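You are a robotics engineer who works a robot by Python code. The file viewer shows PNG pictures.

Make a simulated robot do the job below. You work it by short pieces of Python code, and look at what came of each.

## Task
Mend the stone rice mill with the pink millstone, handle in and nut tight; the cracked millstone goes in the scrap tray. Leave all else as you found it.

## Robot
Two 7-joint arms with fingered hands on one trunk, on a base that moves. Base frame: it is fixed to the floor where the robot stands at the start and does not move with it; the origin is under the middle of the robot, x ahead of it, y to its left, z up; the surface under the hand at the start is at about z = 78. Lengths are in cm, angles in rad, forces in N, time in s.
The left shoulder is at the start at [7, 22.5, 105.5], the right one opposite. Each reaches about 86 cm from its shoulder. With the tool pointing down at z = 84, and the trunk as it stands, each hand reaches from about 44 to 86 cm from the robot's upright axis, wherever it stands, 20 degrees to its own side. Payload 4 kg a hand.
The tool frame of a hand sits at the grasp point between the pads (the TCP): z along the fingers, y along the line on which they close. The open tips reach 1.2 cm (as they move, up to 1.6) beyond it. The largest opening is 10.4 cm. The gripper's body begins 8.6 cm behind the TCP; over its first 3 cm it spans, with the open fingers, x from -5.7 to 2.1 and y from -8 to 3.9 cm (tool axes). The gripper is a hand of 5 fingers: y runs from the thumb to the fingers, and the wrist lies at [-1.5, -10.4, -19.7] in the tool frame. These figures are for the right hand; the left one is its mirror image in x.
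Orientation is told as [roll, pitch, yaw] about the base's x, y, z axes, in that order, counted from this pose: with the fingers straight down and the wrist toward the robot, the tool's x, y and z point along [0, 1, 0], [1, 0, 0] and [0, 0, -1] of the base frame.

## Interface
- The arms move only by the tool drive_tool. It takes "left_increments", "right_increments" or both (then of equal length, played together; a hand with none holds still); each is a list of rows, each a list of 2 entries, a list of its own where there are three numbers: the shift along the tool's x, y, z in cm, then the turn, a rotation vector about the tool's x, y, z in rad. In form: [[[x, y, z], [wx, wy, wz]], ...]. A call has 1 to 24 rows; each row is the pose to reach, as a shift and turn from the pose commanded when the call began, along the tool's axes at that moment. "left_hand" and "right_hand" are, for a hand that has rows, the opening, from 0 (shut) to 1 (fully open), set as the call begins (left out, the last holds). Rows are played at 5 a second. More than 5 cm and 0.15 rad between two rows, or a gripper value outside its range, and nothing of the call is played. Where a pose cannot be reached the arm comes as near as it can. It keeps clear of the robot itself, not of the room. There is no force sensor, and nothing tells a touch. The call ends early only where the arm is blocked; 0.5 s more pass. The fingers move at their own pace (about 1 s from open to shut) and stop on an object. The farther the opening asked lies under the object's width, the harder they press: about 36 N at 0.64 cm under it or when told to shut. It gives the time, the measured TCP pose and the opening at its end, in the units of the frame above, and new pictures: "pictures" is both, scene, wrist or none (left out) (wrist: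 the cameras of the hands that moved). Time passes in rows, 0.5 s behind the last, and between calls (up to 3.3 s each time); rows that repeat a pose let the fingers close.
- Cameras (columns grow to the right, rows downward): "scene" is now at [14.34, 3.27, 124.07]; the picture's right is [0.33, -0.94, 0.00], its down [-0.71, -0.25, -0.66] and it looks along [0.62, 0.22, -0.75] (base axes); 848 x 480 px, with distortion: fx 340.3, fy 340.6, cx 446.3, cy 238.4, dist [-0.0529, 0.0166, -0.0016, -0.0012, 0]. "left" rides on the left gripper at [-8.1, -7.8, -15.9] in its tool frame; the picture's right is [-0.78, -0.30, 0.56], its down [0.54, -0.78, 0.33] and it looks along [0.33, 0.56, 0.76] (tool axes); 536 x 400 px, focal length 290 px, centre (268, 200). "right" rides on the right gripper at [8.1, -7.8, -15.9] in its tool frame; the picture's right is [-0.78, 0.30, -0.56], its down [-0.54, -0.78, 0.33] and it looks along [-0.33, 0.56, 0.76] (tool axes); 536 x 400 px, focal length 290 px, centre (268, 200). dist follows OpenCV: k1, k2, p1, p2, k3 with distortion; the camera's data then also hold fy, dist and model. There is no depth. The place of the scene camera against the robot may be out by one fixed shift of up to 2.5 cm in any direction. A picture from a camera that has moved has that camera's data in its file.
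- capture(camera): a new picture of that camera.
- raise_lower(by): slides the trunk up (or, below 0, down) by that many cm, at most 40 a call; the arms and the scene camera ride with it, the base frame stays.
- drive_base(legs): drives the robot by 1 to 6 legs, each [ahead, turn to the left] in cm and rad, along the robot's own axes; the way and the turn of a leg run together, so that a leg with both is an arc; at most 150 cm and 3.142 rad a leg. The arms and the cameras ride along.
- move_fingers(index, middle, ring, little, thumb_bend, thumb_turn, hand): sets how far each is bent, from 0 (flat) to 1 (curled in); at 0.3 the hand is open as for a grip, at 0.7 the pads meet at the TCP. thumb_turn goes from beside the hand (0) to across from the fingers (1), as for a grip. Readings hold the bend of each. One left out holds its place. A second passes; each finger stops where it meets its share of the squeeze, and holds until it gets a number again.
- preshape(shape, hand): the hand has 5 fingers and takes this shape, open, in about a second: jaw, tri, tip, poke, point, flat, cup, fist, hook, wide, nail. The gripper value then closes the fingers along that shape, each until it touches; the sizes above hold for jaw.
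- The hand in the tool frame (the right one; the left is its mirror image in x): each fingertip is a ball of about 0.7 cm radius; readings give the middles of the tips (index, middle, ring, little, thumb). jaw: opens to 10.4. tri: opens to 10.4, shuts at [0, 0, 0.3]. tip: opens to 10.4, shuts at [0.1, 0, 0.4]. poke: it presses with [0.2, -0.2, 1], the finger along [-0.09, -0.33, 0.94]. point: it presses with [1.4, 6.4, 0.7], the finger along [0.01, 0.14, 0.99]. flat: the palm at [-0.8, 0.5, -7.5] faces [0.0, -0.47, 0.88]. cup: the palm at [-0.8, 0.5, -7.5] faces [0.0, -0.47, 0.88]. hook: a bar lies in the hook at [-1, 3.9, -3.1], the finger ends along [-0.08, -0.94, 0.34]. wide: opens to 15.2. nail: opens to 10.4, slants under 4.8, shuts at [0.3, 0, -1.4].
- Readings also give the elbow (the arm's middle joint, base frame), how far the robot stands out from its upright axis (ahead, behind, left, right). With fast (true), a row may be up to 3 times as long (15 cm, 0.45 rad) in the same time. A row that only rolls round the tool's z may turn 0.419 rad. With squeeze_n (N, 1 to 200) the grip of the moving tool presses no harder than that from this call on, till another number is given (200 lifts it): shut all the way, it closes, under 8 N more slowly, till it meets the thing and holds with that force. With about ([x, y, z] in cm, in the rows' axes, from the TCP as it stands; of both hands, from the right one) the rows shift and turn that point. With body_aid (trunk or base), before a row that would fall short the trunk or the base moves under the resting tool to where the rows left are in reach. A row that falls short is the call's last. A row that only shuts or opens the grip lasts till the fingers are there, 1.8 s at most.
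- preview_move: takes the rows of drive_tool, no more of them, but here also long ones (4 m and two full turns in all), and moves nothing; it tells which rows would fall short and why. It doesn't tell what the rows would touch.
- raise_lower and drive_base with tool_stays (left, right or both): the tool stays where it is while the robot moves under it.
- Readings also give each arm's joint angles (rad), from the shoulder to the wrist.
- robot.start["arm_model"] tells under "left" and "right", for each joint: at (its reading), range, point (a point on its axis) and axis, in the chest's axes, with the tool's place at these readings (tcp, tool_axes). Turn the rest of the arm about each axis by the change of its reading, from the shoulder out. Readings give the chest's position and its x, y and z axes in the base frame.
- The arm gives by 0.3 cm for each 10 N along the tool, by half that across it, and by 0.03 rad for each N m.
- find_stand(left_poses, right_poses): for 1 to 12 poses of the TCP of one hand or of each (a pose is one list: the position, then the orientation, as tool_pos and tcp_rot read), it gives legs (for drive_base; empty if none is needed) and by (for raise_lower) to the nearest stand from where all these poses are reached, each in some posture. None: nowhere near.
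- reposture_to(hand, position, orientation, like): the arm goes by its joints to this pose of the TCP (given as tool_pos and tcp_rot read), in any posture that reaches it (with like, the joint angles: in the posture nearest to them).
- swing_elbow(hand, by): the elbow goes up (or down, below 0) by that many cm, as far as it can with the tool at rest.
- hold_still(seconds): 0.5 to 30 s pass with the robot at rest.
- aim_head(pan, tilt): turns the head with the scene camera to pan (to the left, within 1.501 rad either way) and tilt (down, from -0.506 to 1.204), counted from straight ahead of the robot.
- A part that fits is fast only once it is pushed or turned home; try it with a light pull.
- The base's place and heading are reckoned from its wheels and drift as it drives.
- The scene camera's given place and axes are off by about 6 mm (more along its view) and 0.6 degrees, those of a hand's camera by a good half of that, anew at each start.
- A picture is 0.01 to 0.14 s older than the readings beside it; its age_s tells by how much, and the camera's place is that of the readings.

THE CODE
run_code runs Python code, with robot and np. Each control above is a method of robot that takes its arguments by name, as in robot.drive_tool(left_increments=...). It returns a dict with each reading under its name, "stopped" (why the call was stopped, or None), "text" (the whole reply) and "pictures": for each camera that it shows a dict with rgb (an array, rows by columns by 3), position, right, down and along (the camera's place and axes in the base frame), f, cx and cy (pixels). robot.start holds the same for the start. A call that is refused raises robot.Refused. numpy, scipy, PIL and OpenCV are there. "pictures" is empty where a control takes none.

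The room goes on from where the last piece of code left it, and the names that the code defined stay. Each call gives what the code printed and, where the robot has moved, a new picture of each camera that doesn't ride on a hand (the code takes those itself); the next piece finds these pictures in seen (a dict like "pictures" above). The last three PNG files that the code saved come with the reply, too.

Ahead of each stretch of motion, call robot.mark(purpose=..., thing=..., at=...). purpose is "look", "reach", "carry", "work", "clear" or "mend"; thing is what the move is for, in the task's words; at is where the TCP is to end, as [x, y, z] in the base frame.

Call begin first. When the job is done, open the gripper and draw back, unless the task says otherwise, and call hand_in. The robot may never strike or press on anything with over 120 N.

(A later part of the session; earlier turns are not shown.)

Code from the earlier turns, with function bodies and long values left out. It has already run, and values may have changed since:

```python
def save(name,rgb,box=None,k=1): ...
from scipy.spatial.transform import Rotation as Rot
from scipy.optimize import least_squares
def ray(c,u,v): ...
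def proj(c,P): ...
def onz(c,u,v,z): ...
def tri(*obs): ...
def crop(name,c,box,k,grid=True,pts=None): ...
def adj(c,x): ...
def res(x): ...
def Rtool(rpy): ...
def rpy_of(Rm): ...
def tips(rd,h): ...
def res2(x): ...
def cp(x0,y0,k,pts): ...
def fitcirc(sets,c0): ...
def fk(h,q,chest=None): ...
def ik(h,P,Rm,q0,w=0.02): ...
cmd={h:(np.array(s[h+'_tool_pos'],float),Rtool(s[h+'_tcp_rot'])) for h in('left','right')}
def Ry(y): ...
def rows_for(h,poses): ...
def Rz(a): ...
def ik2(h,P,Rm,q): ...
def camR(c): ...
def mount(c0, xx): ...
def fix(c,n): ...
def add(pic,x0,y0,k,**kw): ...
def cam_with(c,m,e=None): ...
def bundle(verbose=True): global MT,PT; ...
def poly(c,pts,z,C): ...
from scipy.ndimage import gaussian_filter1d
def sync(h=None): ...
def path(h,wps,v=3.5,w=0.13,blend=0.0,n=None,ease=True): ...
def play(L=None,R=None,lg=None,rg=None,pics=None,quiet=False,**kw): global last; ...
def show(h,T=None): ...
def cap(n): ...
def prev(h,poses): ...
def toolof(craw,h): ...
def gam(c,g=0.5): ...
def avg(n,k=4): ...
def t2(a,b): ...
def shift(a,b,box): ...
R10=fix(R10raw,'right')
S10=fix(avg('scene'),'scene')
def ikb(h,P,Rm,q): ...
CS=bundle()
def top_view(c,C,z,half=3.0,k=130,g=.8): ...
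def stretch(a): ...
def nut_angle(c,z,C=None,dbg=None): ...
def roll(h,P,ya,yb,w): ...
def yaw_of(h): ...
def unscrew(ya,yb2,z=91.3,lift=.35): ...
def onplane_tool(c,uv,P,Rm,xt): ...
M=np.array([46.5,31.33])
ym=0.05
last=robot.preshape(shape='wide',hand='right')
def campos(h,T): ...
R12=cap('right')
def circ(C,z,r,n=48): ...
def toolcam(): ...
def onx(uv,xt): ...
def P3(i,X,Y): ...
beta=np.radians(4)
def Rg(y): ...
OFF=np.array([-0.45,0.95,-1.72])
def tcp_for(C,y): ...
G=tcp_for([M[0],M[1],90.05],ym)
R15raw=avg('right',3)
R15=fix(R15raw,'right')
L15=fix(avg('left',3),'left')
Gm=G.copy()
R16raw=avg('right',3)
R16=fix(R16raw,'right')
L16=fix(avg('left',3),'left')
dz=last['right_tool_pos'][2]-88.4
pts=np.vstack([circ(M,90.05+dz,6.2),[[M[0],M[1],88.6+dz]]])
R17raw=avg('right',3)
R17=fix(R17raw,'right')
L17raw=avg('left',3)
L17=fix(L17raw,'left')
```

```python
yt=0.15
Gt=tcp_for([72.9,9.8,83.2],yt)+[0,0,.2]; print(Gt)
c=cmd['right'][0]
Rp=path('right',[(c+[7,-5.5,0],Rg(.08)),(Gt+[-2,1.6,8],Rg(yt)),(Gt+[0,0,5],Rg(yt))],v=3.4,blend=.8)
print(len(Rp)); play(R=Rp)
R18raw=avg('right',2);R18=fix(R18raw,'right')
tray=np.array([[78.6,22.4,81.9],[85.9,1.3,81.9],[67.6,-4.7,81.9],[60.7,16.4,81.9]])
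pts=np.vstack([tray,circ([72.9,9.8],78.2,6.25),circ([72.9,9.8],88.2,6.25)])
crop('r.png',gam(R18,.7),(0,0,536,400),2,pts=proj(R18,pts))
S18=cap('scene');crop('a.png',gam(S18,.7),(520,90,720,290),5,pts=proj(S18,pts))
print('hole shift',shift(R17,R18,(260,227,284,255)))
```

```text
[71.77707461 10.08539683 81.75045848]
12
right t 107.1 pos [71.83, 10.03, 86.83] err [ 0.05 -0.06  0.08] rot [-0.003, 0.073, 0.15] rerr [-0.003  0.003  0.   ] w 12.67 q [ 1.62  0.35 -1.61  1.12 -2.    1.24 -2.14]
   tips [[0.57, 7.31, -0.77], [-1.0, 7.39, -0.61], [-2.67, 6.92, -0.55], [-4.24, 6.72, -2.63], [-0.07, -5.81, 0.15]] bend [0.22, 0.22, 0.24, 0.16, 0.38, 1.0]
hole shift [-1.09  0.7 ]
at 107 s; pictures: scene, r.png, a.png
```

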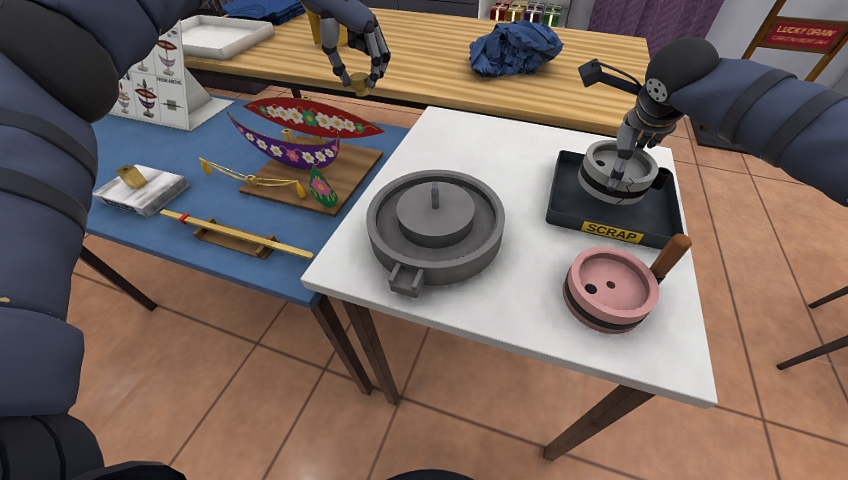

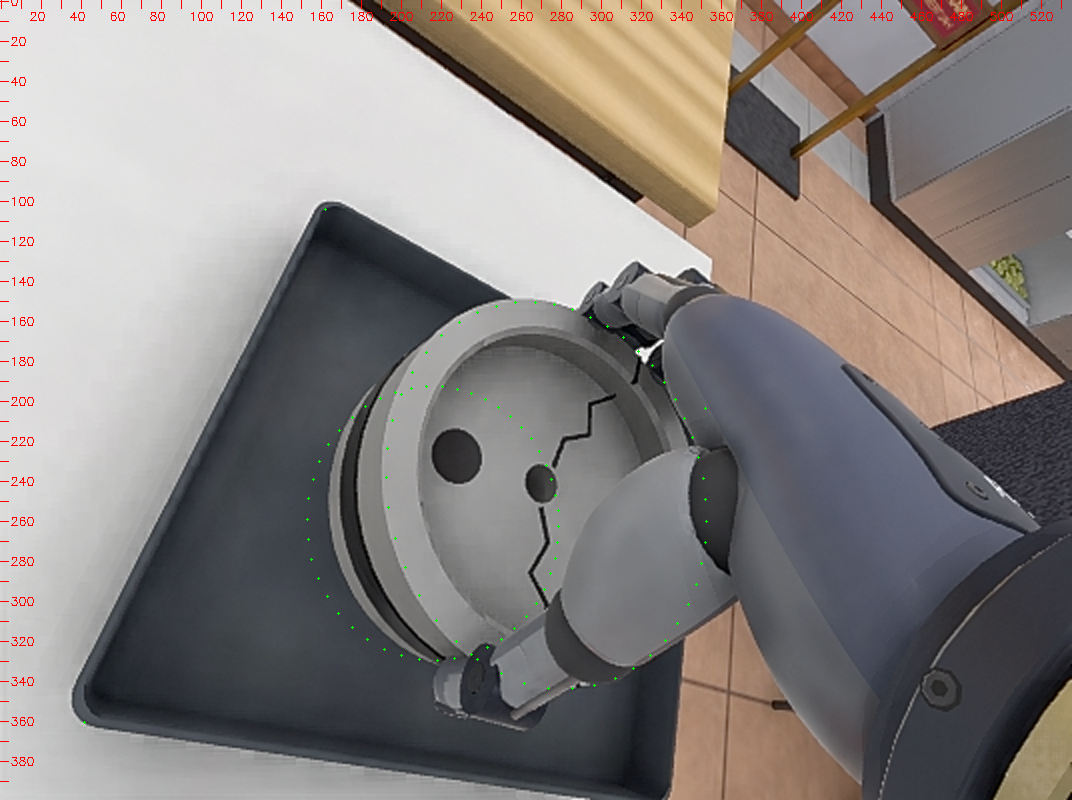

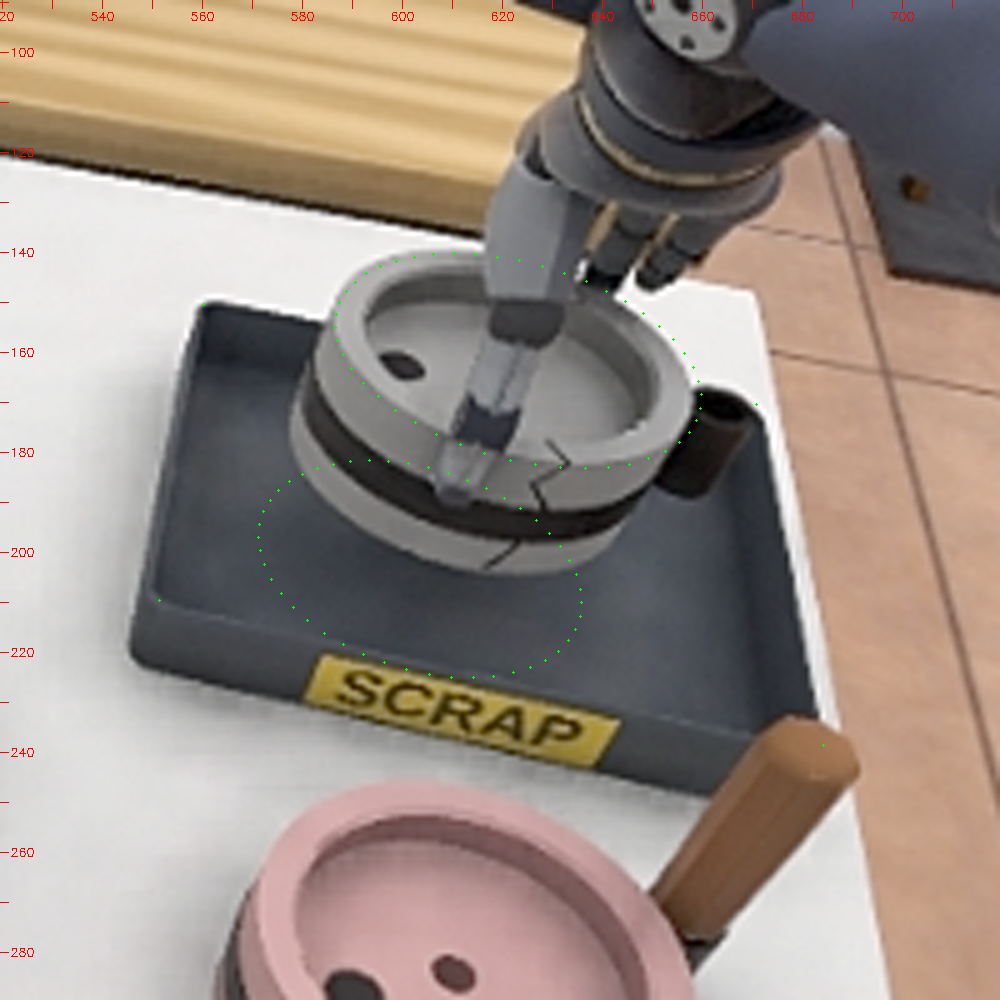

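```python
play(R=path('right',[(Gt+[0,0,1.2],Rg(yt))],v=1.4,ease=False)+[(Gt+[0,0,zz],Rg(yt)) for zz in(.5,0.1,-.15)])
R19=fix(avg('right',2),'right'); print('hole shift',shift(R18,R19,(260,227,284,255)))
pc1=onz(R10,*cp(40,180,4,[(417,469)])[0],81.7); pc2=onz(S10,*cp(550,195,6,[(362,537)])[0],81.7); pc3=onz(R12,143.6,296.3,81.7)
ph=tri((R10,*cp(40,180,4,[(833,535)])[0]),(S10,*cp(550,195,6,[(786,268)])[0]))
print(pc1,pc2,pc3,ph,np.degrees(np.arctan2(*(ph[0]-pc1)[1::-1])))
S19=fix(avg('scene',3),'scene');L19=fix(avg('left',3),'left')
pts=np.vstack([circ(M,85.05,6.2),[[M[0],M[1],z_] for z_ in(85.05,86,87,88,89,89.85)]])
crop('l.png',gam(L19,.7),(360,50,520,190),6,pts=proj(L19,pts));crop('a.png',gam(S19,.7),(385,165,490,255),9,pts=proj(S19,pts))
crop('b.png',gam(S19,.7),(520,120,720,290),5,pts=proj(S19,circ([72.9,9.8],83.2,6.25)))
```

```text
right t 108.7 pos [71.99, 10.18, 81.98] err [0.21 0.09 0.38] rot [-0.005, 0.061, 0.148] rerr [-0.004 -0.009 -0.002] w 12.72 q [ 1.55  0.35 -1.64  1.12 -2.06  1.17 -2.09]
   tips [[0.61, 7.19, -0.78], [-1.0, 7.39, -0.61], [-2.67, 6.92, -0.55], [-4.24, 6.72, -2.63], [0.01, -5.77, 0.01]] bend [0.23, 0.22, 0.24, 0.16, 0.38, 1.0]
hole shift [0.49 0.46]
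[51.34476998  2.57464106 81.7       ] [51.4140706   2.58040877 81.7       ] [51.30729783  2.43499275 81.7       ] (array([56.8 , -2.33, 90.14]), [0.05, 0.05]) -41.9578026303794
at 109 s; pictures: scene, l.png, a.png, b.png
```

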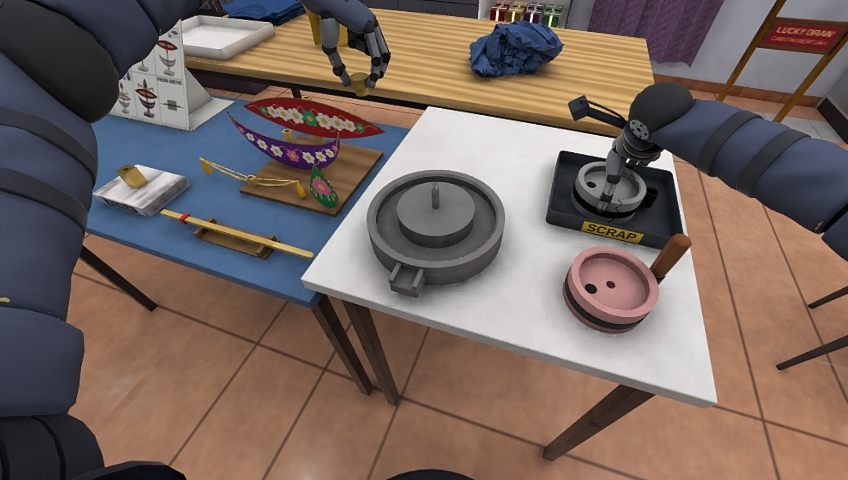

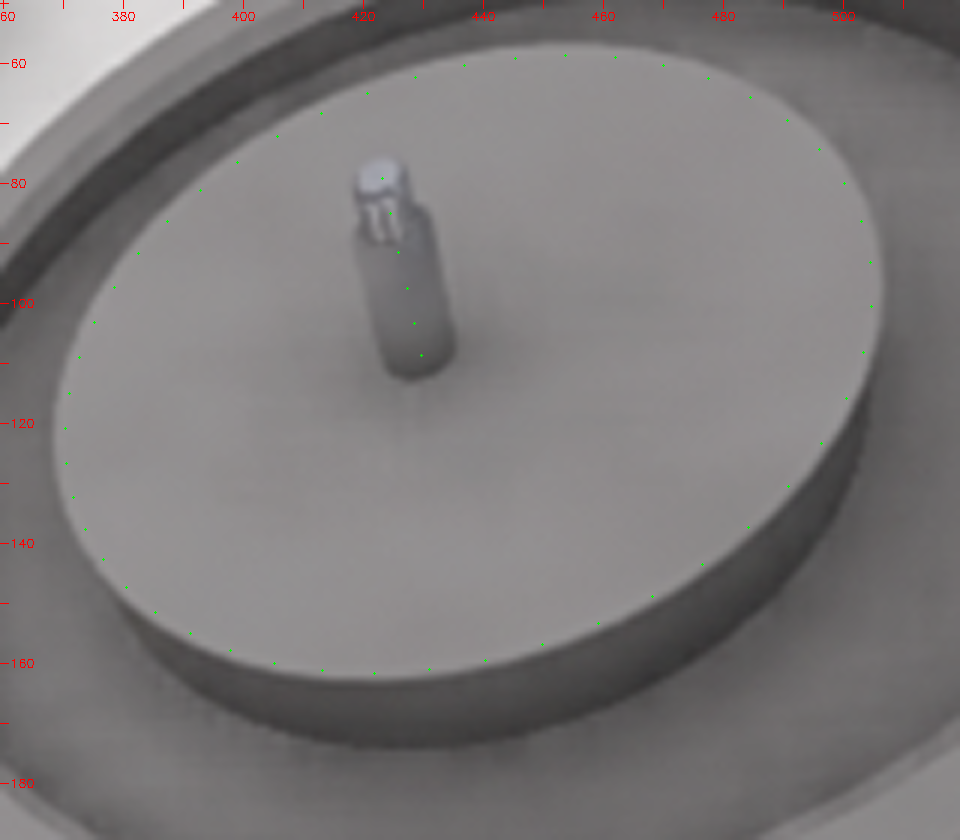

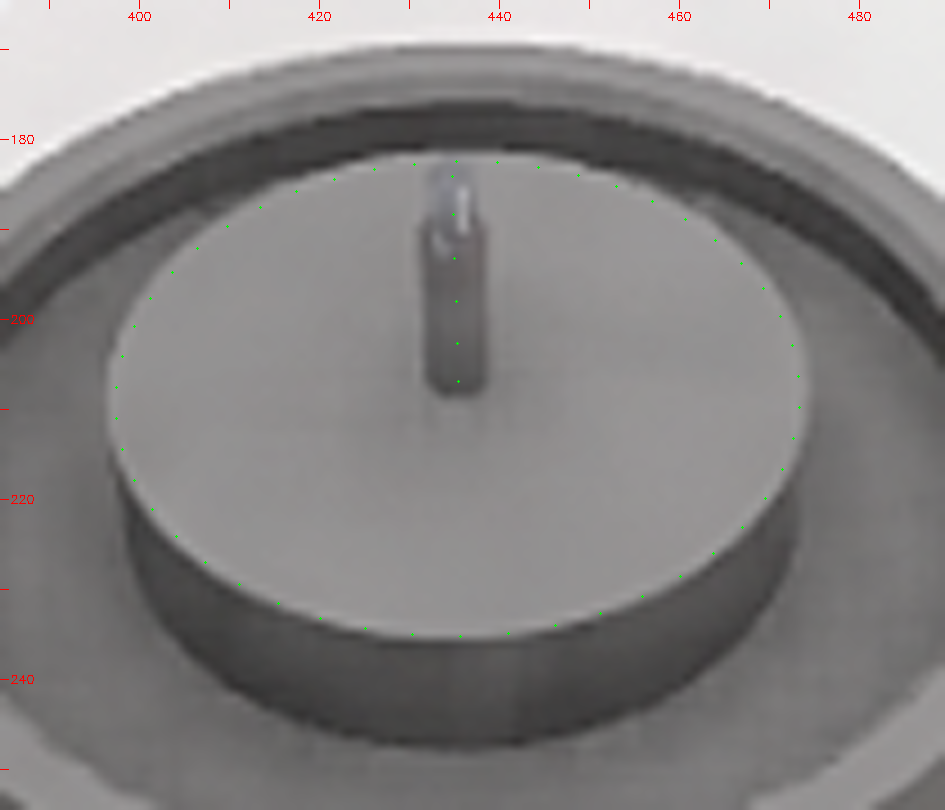

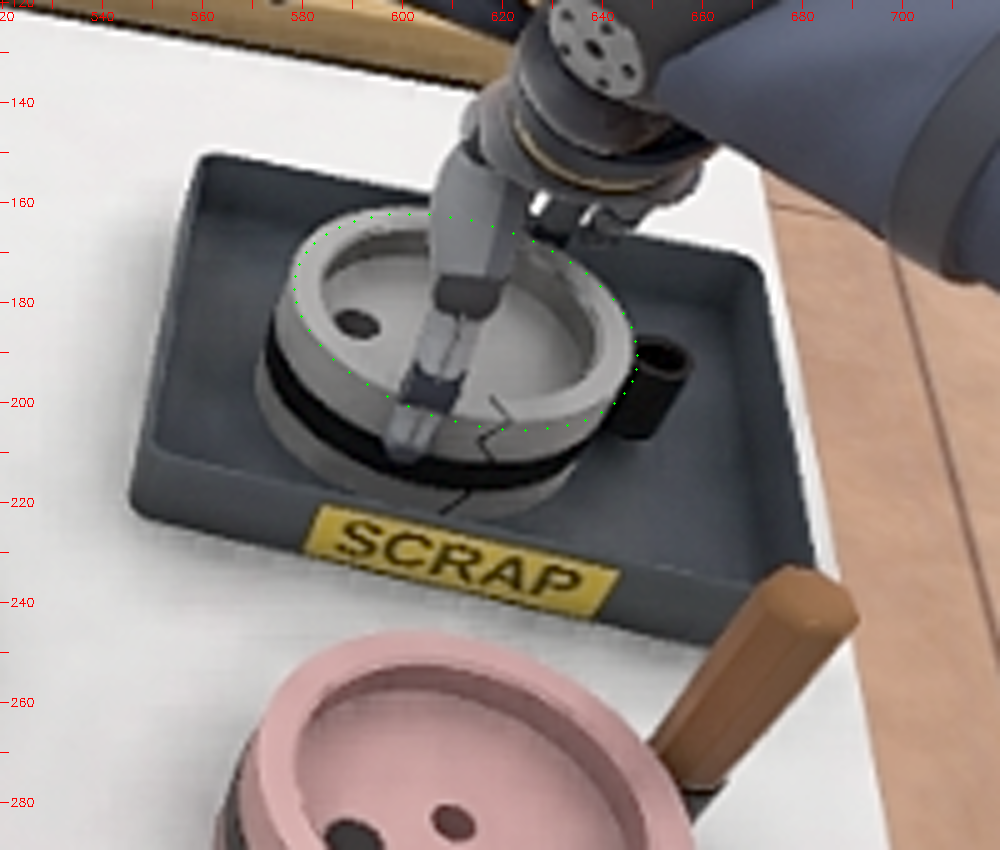

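```python
yp=1.0; PC=np.array([51.35,2.54,83.05])
Gp=tcp_for(PC,yp); print(Gp)
robot.mark(purpose='clear',thing='cracked millstone',at=(Gt+[0,0,5]).tolist())
play(R=[(Gt+[0,0,.1],Rg(yt))],rg=1.0)
robot.mark(purpose='reach',thing='pink millstone',at=Gp.tolist())
ex=Rg(yp)[:,0]
Rp=path('right',[(Gt+[0,0,6],Rg(yt)),([61,9.5,92],Rg(.55)),(Gp+ex*1.2+[0,0,9],Rg(yp)),(Gp+ex*.5+[0,0,4.5],Rg(yp))],v=3.6,blend=.6)
print(len(Rp)); prev('right',Rp); play(R=Rp)
R20raw=avg('right',3);R20=fix(R20raw,'right')
pts=np.vstack([circ(PC,83.1,6.2),[[PC[0],PC[1],81.7]],tips(last,'right')])
crop('r.png',gam(R20,.8),(100,100,400,400),3,pts=proj(R20,pts))
S20=cap('scene');crop('a.png',gam(S20,.7),(520,140,730,350),5,pts=proj(S20,pts))
```

```text
[50.39447512  1.88472525 81.40045848]
right t 110.2 pos [71.79, 10.05, 81.69] err [ 0.01 -0.04 -0.16] rot [-0.005, 0.066, 0.15] rerr [-0.004 -0.005  0.   ] w 15.21 q [ 1.55  0.35 -1.64  1.12 -2.05  1.16 -2.1 ]
   tips [[0.61, 8.18, -1.41], [-1.14, 8.37, -1.34], [-2.81, 8.33, -1.57], [-4.52, 7.65, -3.56], [-0.05, -8.33, -1.58]] bend [0.15, 0.16, 0.13, 0.0, 0.0, 1.0]
11
every row is in reach
right fingertips at the last pose, as now bent (base frame): [[54.0, 9.4, 86.7], [55.5, 8.5, 86.6], [56.9, 7.7, 87.0], [58.1, 6.3, 88.9], [45.6, -4.8, 87.9]]
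right t 113.6 pos [49.89, 2.11, 85.85] err [-0.08 -0.04 -0.05] rot [0.003, 0.069, 1.002] rerr [0.002 0.002 0.002] w 15.21 q [ 1.56  0.93 -1.53  2.1  -1.84  1.09 -2.61]
   tips [[0.61, 8.18, -1.41], [-1.14, 8.37, -1.34], [-2.81, 8.33, -1.57], [-4.5, 7.68, -3.68], [-0.05, -8.33, -1.58]] bend [0.15, 0.16, 0.13, 0.0, 0.0, 1.0]
at 114 s; pictures: scene, r.png, a.png
```

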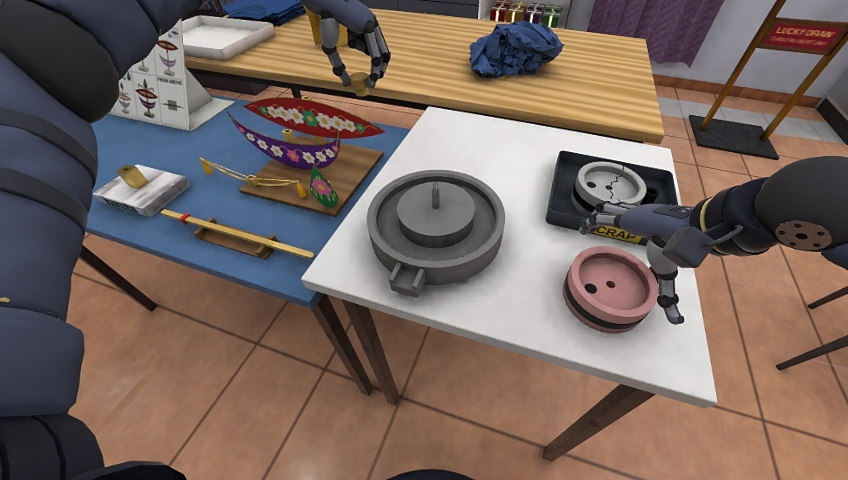

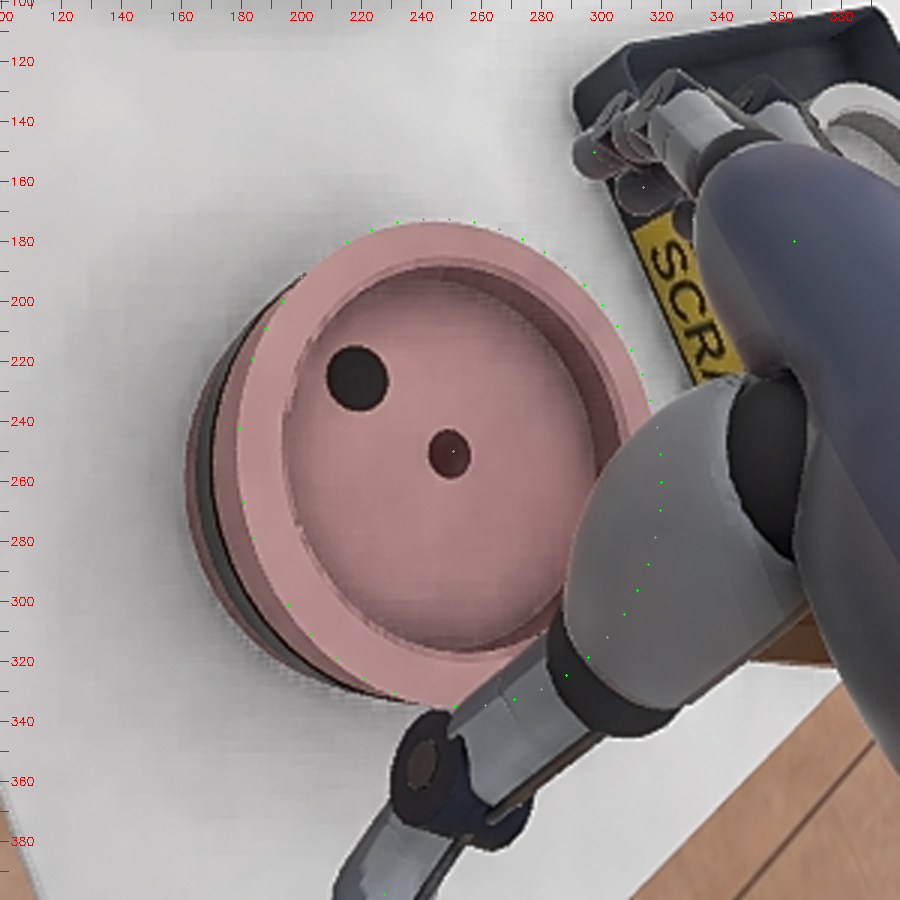

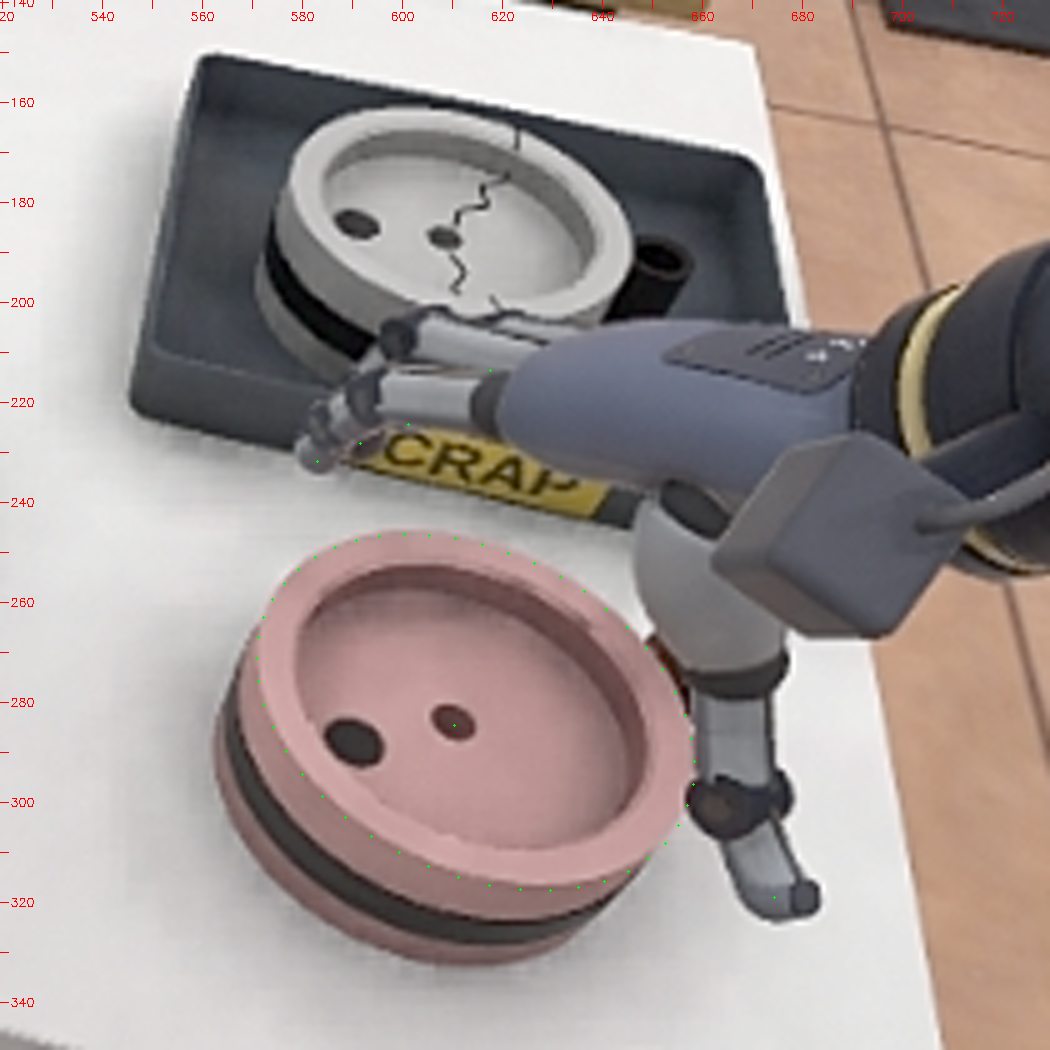

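```python
Gp2=Gp+[0,0,-.12]-ex*.05
play(R=path('right',[(Gp2+ex*.1+[0,0,2],Rg(yp)),(Gp2,Rg(yp))],v=1.6))
play(R=[cmd['right']],rg=0.0)
R21raw=avg('right',3);R21=fix(R21raw,'right')
print(tips(last,'right').round(2), np.hypot(*(tips(last,'right')[:,:2]-PC[:2]).T).round(2))
pts=np.vstack([circ(PC,83.1,6.2),[[PC[0],PC[1],81.7]],tips(last,'right')])
crop('r.png',gam(R21,.8),(100,100,400,400),3,pts=proj(R21,pts))
S21=cap('scene');crop('a.png',gam(S21,.7),(520,140,730,350),5,pts=proj(S21,pts))
```

```text
right t 114.7 pos [50.53, 1.7, 81.25] err [ 0.09 -0.16 -0.03] rot [0.005, 0.069, 1.002] rerr [0.003 0.004 0.002] w 15.21 q [ 1.5   0.93 -1.6   2.07 -1.93  1.   -2.6 ]
   tips [[0.61, 8.18, -1.41], [-1.14, 8.37, -1.34], [-2.81, 8.33, -1.57], [-4.5, 7.68, -3.68], [-0.05, -8.33, -1.58]] bend [0.15, 0.16, 0.13, 0.0, 0.0, 1.0]
right t 117.4 pos [50.57, 1.84, 81.4] err [ 0.13 -0.02  0.12] rot [0.003, 0.071, 1.005] rerr [0.001 0.003 0.005] w 13.45 q [ 1.5   0.93 -1.6   2.07 -1.93  1.   -2.61]
   tips [[0.6, 7.51, -0.87], [-1.1, 7.45, -0.68], [-2.8, 7.06, -0.67], [-4.31, 6.61, -2.64], [0.05, -5.73, 0.0]] bend [0.21, 0.21, 0.23, 0.17, 0.08, 1.0]
[[54.11  8.54 81.74]
 [55.51  7.56 81.55]
 [56.74  6.32 81.56]
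 [57.85  5.25 83.55]
 [47.46 -2.96 81.81]] [6.6  6.52 6.58 7.04 6.73]
at 117 s; pictures: scene, r.png, a.png
```

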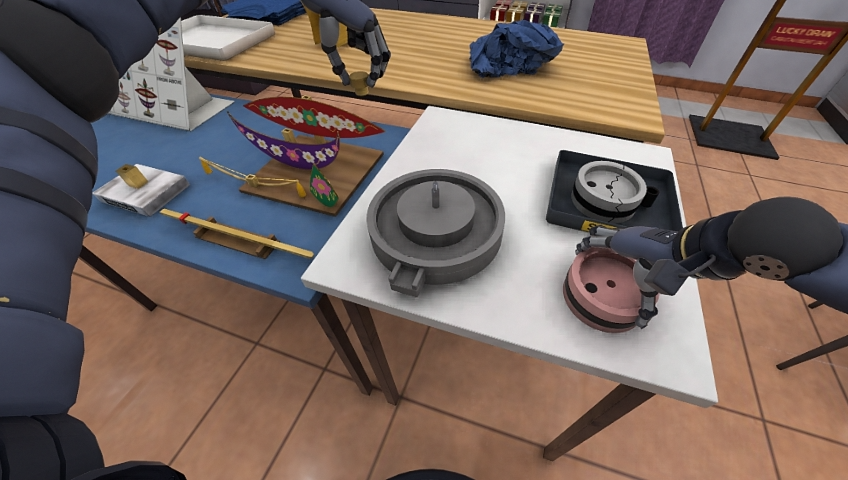

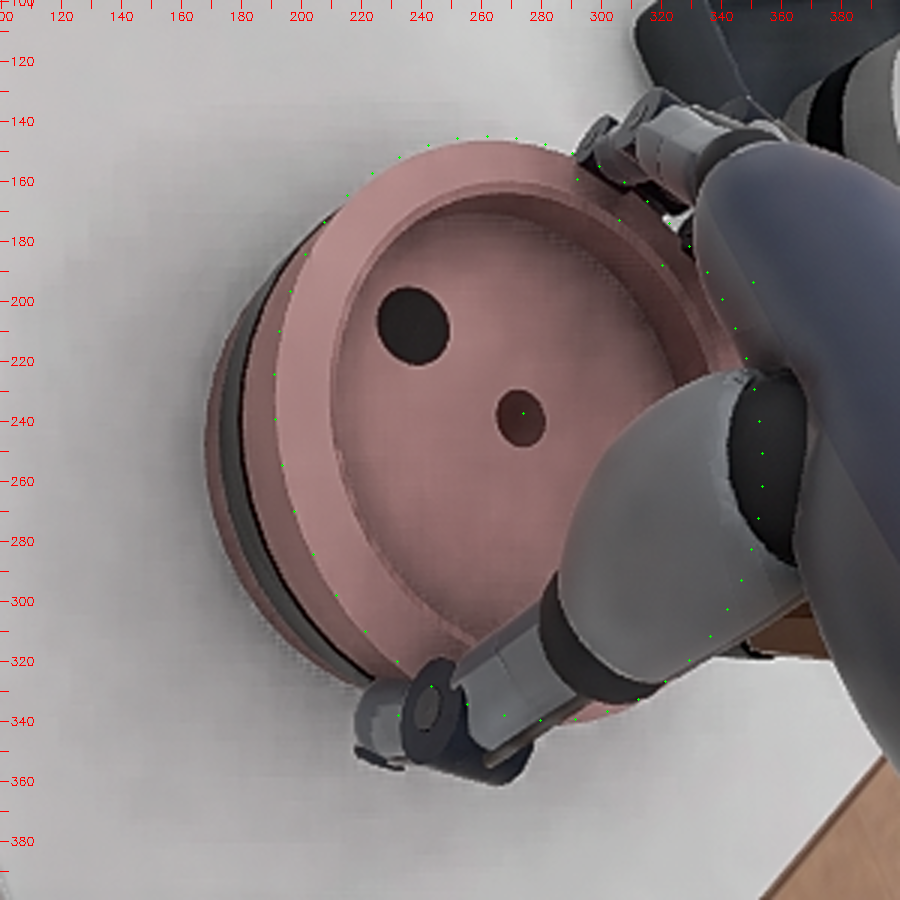

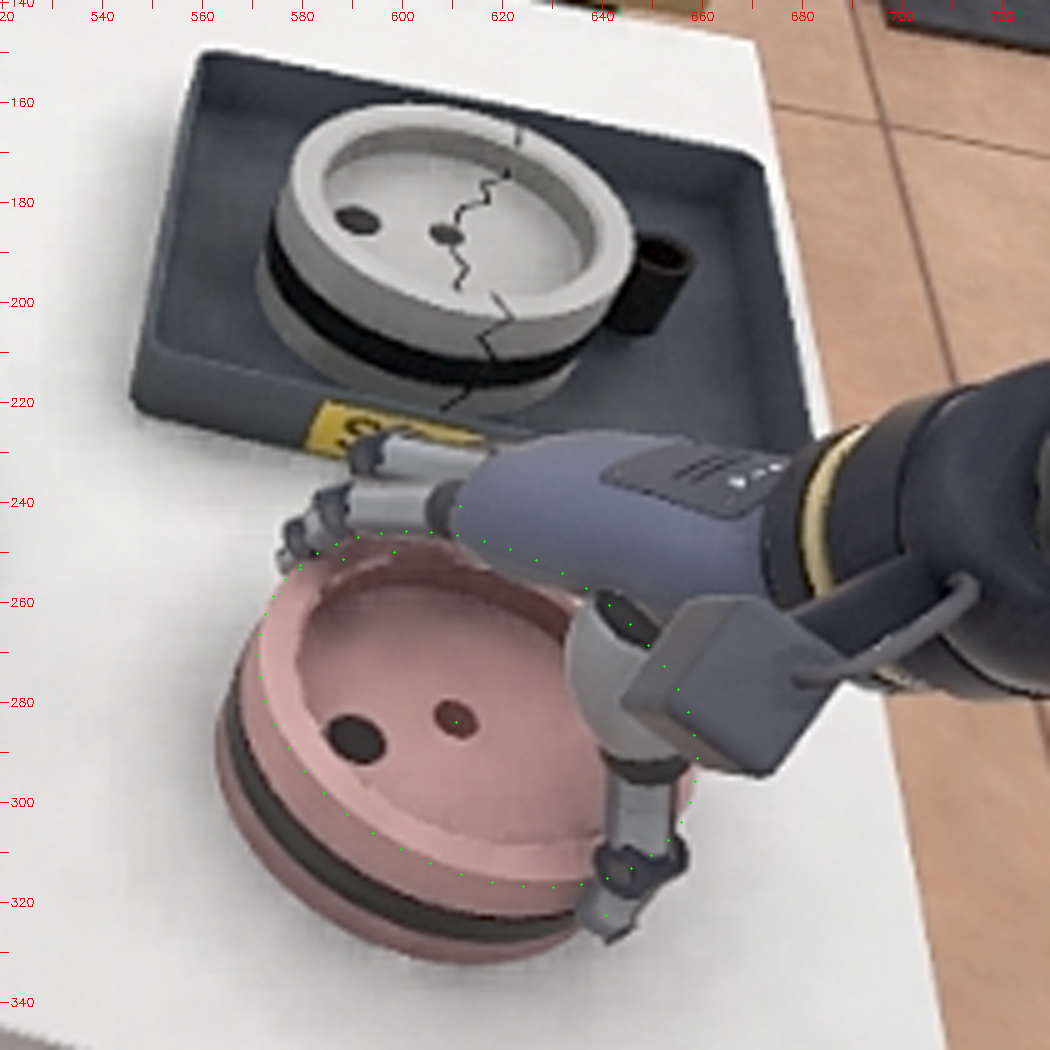

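```python
robot.mark(purpose='carry',thing='pink millstone',at=Gm.tolist())
play(R=path('right',[(Gp2+[0,0,2.2],Rg(yp))],v=.7,ease=False))
R22=fix(avg('right',2),'right'); sh=shift(R21,R22,(260,225,286,253)); sf=shift(R21,R22,(220,190,255,226)); print(sh,sf)
if np.abs(sh).max()<4 and np.abs(sf).max()<4:
    Rp=path('right',[(Gp2+[-.3,1.5,9],Rg(.9)),([47.6,16,95.6],Rg(.5)),(Gm+[0,-1,7.2],Rg(ym+.03)),(Gm+[0,0,6.3],Rg(ym))],v=3.4,blend=.7)
    print(len(Rp)); play(R=Rp)
R23raw=avg('right',3);R23=fix(R23raw,'right');L23raw=avg('left',3);L23=fix(L23raw,'left')
print(shift(R21,R23,(260,225,286,253)),shift(R21,R23,(220,190,255,226)))
crop('r.png',gam(R23,.8),(100,100,400,400),3); crop('l.png',gam(L23,.8),(300,0,536,200),4)
S23=fix(avg('scene',3),'scene');crop('a.png',gam(S23,.8),(360,90,520,260),6)
```

```text
right t 118.7 pos [50.64, 1.77, 83.44] err [ 0.2  -0.09 -0.04] rot [0.008, 0.073, 1.002] rerr [0.002 0.008 0.001] w 13.29 q [ 1.53  0.93 -1.57  2.08 -1.87  1.04 -2.62]
   tips [[0.62, 7.37, -0.9], [-1.01, 7.54, -0.66], [-2.68, 7.03, -0.8], [-4.31, 6.61, -2.64], [0.17, -5.64, 0.16]] bend [0.21, 0.21, 0.23, 0.17, 0.37, 1.0]
[-2.07  0.28] [-1.3  -0.47]
12
right t 122.4 pos [45.28, 31.67, 94.73] err [-0.13 -0.06  0.03] rot [0.0, 0.07, 0.055] rerr [-0.     0.     0.005] w 12.79 q [ 1.82 -0.23 -1.56  1.22 -1.9   1.67 -1.48]
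   tips [[0.59, 7.33, -0.78], [-0.99, 7.44, -0.59], [-2.71, 6.99, -0.62], [-4.34, 6.75, -2.66], [0.1, -5.68, 0.14]] bend [0.22, 0.22, 0.24, 0.15, 0.38, 1.0]
[-3.41  1.14] [-2.15  0.19]
at 122 s; pictures: scene, r.png, l.png, a.png
```

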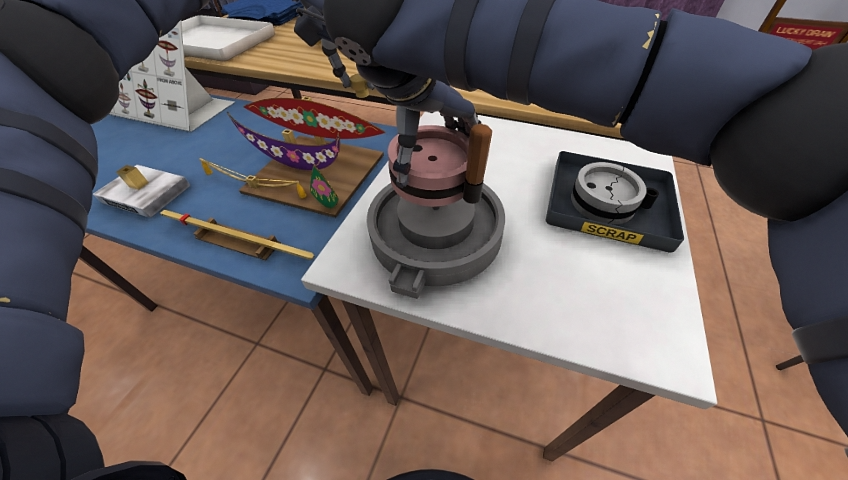

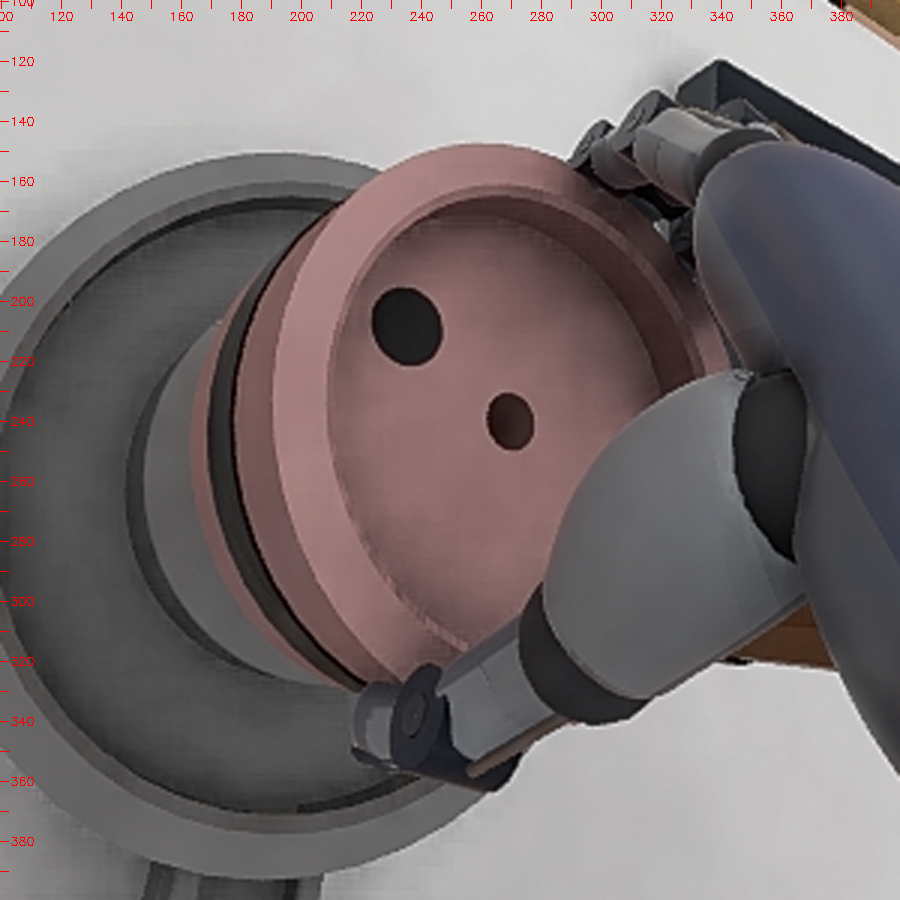

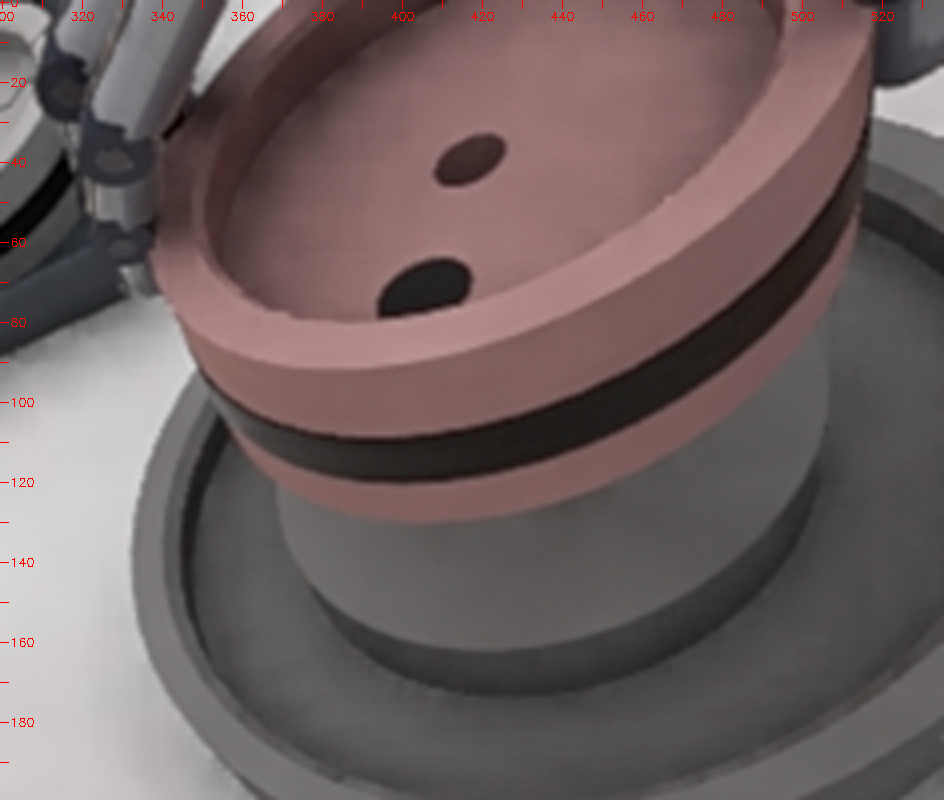

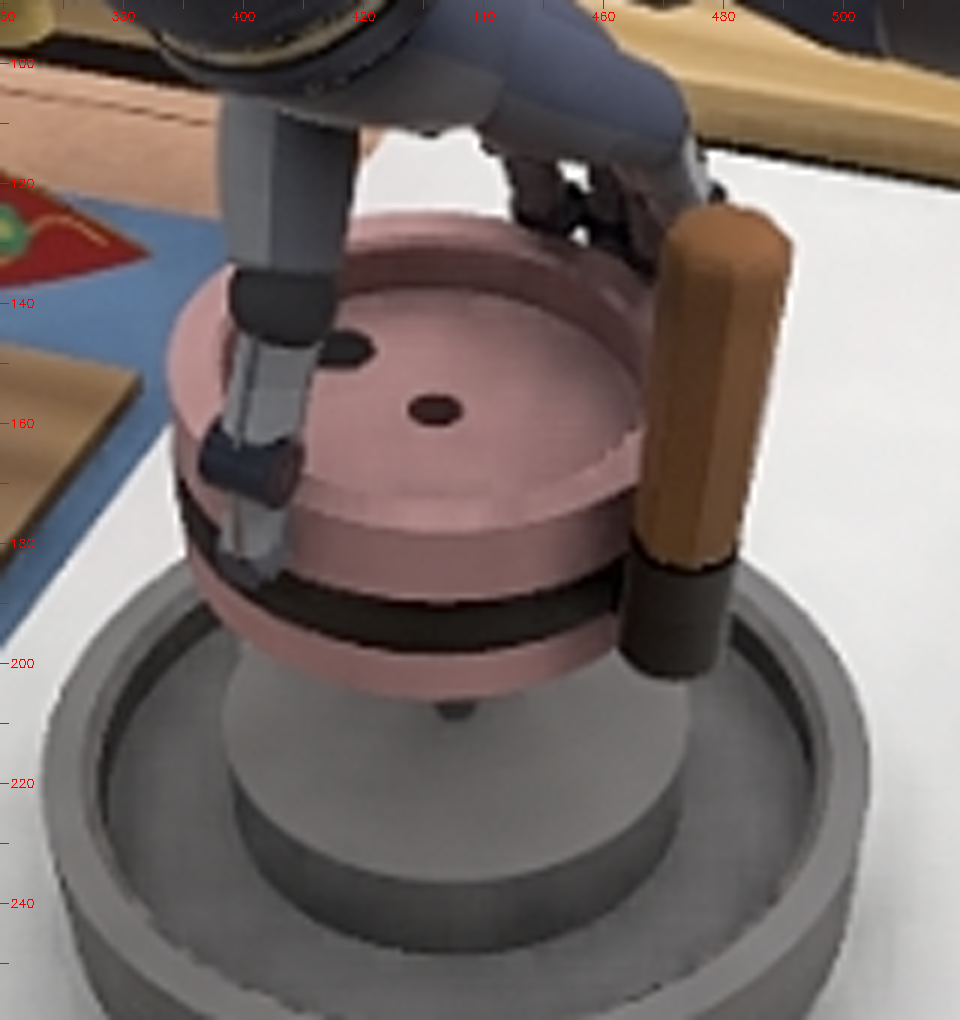

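```python
from scipy.ndimage import map_coordinates, gaussian_filter
def ring(C,n_,r,depth,a):
    n_=n_/np.linalg.norm(n_); e1=np.array([1.,0,0])-n_[0]*n_; e1/=np.linalg.norm(e1); e2=np.cross(n_,e1)
    return C-depth*n_+r*(np.outer(np.cos(a),e1)+np.outer(np.sin(a),e2))
def snap(c,P,P2,rng=3.):
    im=np.asarray(c['rgb']).astype(float)**.6
    u=proj(c,P);t=proj(c,P2)-u;t/=np.linalg.norm(t,axis=1)[:,None];nn=np.stack([-t[:,1],t[:,0]],1);ss=np.arange(-rng,rng+.01,.1);out=[]
    for p_,n_,t_ in zip(u,nn,t):
        prof=np.mean([[map_coordinates(im[...,k],[p_[1]+ss*n_[1]+j*t_[1],p_[0]+ss*n_[0]+j*t_[0]],order=1,mode='nearest') for k in range(3)] for j in(-1.5,-.75,0,.75,1.5)],0)
        g=np.linalg.norm(gaussian_filter1d(prof,5,axis=1,order=1,mode='nearest'),axis=0); i=np.argmax(g); out.append(p_+ss[i]*n_)
    return np.array(out),nn
def dist_to(c,pts,C,n_,r,depth):
    a=np.linspace(0,2*np.pi,721); u=proj(c,ring(C,n_,r,depth,a)); out=[]
    for p_ in pts:
        i=np.argmin(((u[:-1]-p_)**2).sum(1)); t=u[i+1]-u[i]; t/=np.linalg.norm(t); d=p_-u[i]; out.append(d[0]*t[1]-d[1]*t[0])
    return np.array(out)
def refine(c,pts,C,r,depth,rng=2.):
    a=np.linspace(0,2*np.pi,721); u=proj(c,ring(C,np.array([0,0,1.]),r,depth,a)); im=np.asarray(c['rgb']).astype(float)**.6; ss=np.arange(-rng,rng+.01,.1); out=[]
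    for p_ in np.array(pts):
        i=np.argmin(((u[:-1]-p_)**2).sum(1)); t_=u[i+1]-u[i]; t_/=np.linalg.norm(t_); n_=np.array([-t_[1],t_[0]])
        s2=np.arange(-rng-2,rng+2.01,.1)
        prof=np.mean([[map_coordinates(im[...,k],[p_[1]+s2*n_[1]+j*t_[1],p_[0]+s2*n_[0]+j*t_[0]],order=1,mode='nearest') for k in range(3)] for j in(-1.5,-.75,0,.75,1.5)],0)
        g=np.linalg.norm(gaussian_filter1d(prof,5,axis=1,order=1,mode='nearest'),axis=0)[20:-20]; out.append(p_+ss[np.argmax(g)]*n_)
    return np.array(out)
C0=np.array([46.4,31.4,96.1]); B=np.array([46.5,31.33,85.05])
cL=lambda q:cp(300,0,4,q); cS=lambda q:cp(360,90,6,q); cR=lambda q:cp(100,100,3,q)
D={'L':(L23,dict(top=cL([(200,333),(270,362),(340,368),(450,352),(600,288),(720,205),(810,110)]),bot=cL([(260,470),(320,508),(415,523),(520,510),(640,458),(740,390),(810,310)]),b1=cL([(250,412),(380,437),(520,415),(660,345),(780,245)]),
   bed=cL([(281,520),(330,610),(400,642),(490,651),(600,635),(700,590),(790,510),(828,410)]),bed2=cL([(360,655),(430,686),(520,695),(620,676),(720,626),(790,560)]),hole=cL([(470,160)]))),
   'S':(S23,dict(top=cS([(167,360),(185,295),(360,216),(440,212),(500,220),(330,516),(400,527),(480,528),(560,515),(625,490)]),bot=cS([(215,605),(270,660),(350,690),(440,700),(530,688),(600,658)]),b1=cS([(320,590),(440,602),(530,590),(600,563)]),
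   bed=cS([(224,720),(250,800),(330,858),(455,881),(580,860),(660,795),(690,720)]),bed2=cS([(260,860),(350,930),(460,952),(570,930),(655,860)]),hole=cS([(436,410)]))),
   'R':(R23,dict(top=cR([(485,143),(400,161),(345,205),(295,290),(273,400),(285,500),(325,595),(375,665),(555,157)]),bot=cR([(191,450),(200,370),(205,540),(250,625),(290,668)]),b1=cR([(233,430),(250,320),(255,550),(310,640)]),
   bed=cR([(144,480),(160,400),(160,575),(210,640),(280,677)]),bed2=cR([(126,490),(140,410),(142,575),(190,640)]),hole=cR([(510,421)])))}
geo=dict(top=(C0,6.2,0),bot=(C0,6.2,5),b1=(C0,6.3,2.25),bed=(B,6.35,0),bed2=(B,6.35,2.3))
for k,(c,d) in D.items():
    for nme,g in geo.items(): d[nme]=refine(c,d[nme],*g,rng=1.3)
def fitf(p_):
    C=p_[:3];n_=np.array([p_[3],p_[4],1]);Ro,Hh,Rb,d1,Rbed,hb,dh=p_[5:12];r=[]; up=np.array([0,0,1.])
    for j,(k,(c,d)) in enumerate(D.items()):
        e=p_[12+6*j:18+6*j]; cc=adj(c,e); r.append(e/np.array([.12]*3+[.003]*3)*.3)
        r+=[dist_to(cc,d['top'],C,n_,Ro,0),dist_to(cc,d['bot'],C,n_,Ro,Hh),dist_to(cc,d['b1'],C,n_,Rb,d1),dist_to(cc,d['bed'],B,up,Rbed,0),dist_to(cc,d['bed2'],B,up,Rbed,hb)]
        r.append(2*(proj(cc,C-dh*n_/np.linalg.norm(n_))[0]-d['hole'][0]))
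    return np.concatenate(r)
so=least_squares(fitf,np.r_[C0,0,0,6.2,5,6.3,2.25,6.35,2.3,1.45,np.zeros(18)],loss='soft_l1',f_scale=.4,diff_step=None)
p_=so.x; print(p_[:12].round(3),np.std(so.fun).round(2)); print(p_[12:].reshape(3,6).round(3))
n_=np.array([p_[3],p_[4],1]); print('bore bottom',(p_[:3]-p_[6]*n_).round(2),'bore top',(p_[:3]-p_[11]*n_).round(2),'axis',B)
```

```text
[ 4.6281e+01  3.1447e+01  9.6332e+01  1.5000e-02 -5.0000e-02  6.1580e+00
  4.9930e+00  6.1420e+00  2.0890e+00  6.3650e+00  2.9370e+00  1.4990e+00] 0.48
[[-0.137  0.104  0.021  0.002 -0.005 -0.001]
 [ 0.007 -0.008  0.007 -0.     0.001 -0.   ]
 [ 0.09  -0.049 -0.102  0.001  0.002  0.   ]]
bore bottom [46.21 31.7  91.34] bore top [46.26 31.52 94.83] axis [46.5  31.33 85.05]
at 122 s; pictures: none, as the robot has not moved
```

```python
a=np.linspace(0,2*np.pi,90); up=np.array([0,0,1.]); C=p_[:3]
th=np.radians(-42)+(ym-yp); hb_=ring(C,n_,7.45,0,np.array([th]))[0]
pts=np.vstack([ring(C,n_,p_[5],0,a),ring(C,n_,p_[5],p_[6],a),ring(B,up,p_[9],0,a),[C-p_[11]*n_],[hb_+k*n_ for k in np.arange(-3.5,7,.5)]])
for j,(k,nm,box,z_) in enumerate([('L','l.png',(300,0,536,200),4),('S','a.png',(360,90,520,260),6),('R','r.png',(100,100,400,400),3)]):
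    cc=adj(D[k][0],p_[12+6*j:18+6*j]); crop(nm,gam(cc,.8),box,z_,pts=proj(cc,pts))
    d=D[k][1]; print(k,[ (nme,dist_to(cc,d[nme],*g).round(1).tolist()) for nme,g in dict(top=(C,n_,p_[5],0),bot=(C,n_,p_[5],p_[6]),b1=(C,n_,p_[7],p_[8]),bed=(B,up,p_[9],0),bed2=(B,up,p_[9],p_[10])).items()])
```

```text
L [('top', [0.2, -0.0, -0.1, -0.6, -0.1, 2.6, 3.3]), ('bot', [-0.1, -0.0, -0.5, -0.4, 0.6, 0.9, 1.2]), ('b1', [0.2, -0.0, -0.3, -0.4, 0.1]), ('bed', [-0.1, -0.2, -0.0, -0.1, 0.1, -0.2, -0.2, -0.0]), ('bed2', [0.2, 0.1, -0.0, -0.1, 0.0, -0.0])]
S [('top', [-0.1, -0.1, 0.1, -0.0, -0.1, -0.2, -0.2, -0.1, -0.1, -0.1]), ('bot', [-0.1, -0.1, 0.0, -0.4, -0.0, 0.1]), ('b1', [0.2, 0.2, 0.3, 0.1]), ('bed', [-0.0, 0.0, 0.2, 0.1, 0.2, 0.0, 0.0]), ('bed2', [-0.1, -0.0, 0.1, -0.1, -0.2])]
R [('top', [0.1, 0.0, -0.2, 0.2, 0.2, 0.0, 0.0, -0.7, -0.3]), ('bot', [-0.1, 0.0, 0.0, 0.2, -0.9]), ('b1', [0.1, 0.1, 0.0, -0.3]), ('bed', [0.2, 0.1, -0.1, -0.0, 0.2]), ('bed2', [0.2, -0.0, -0.0, -0.1])]
at 122 s; pictures: l.png, a.png, r.png
```

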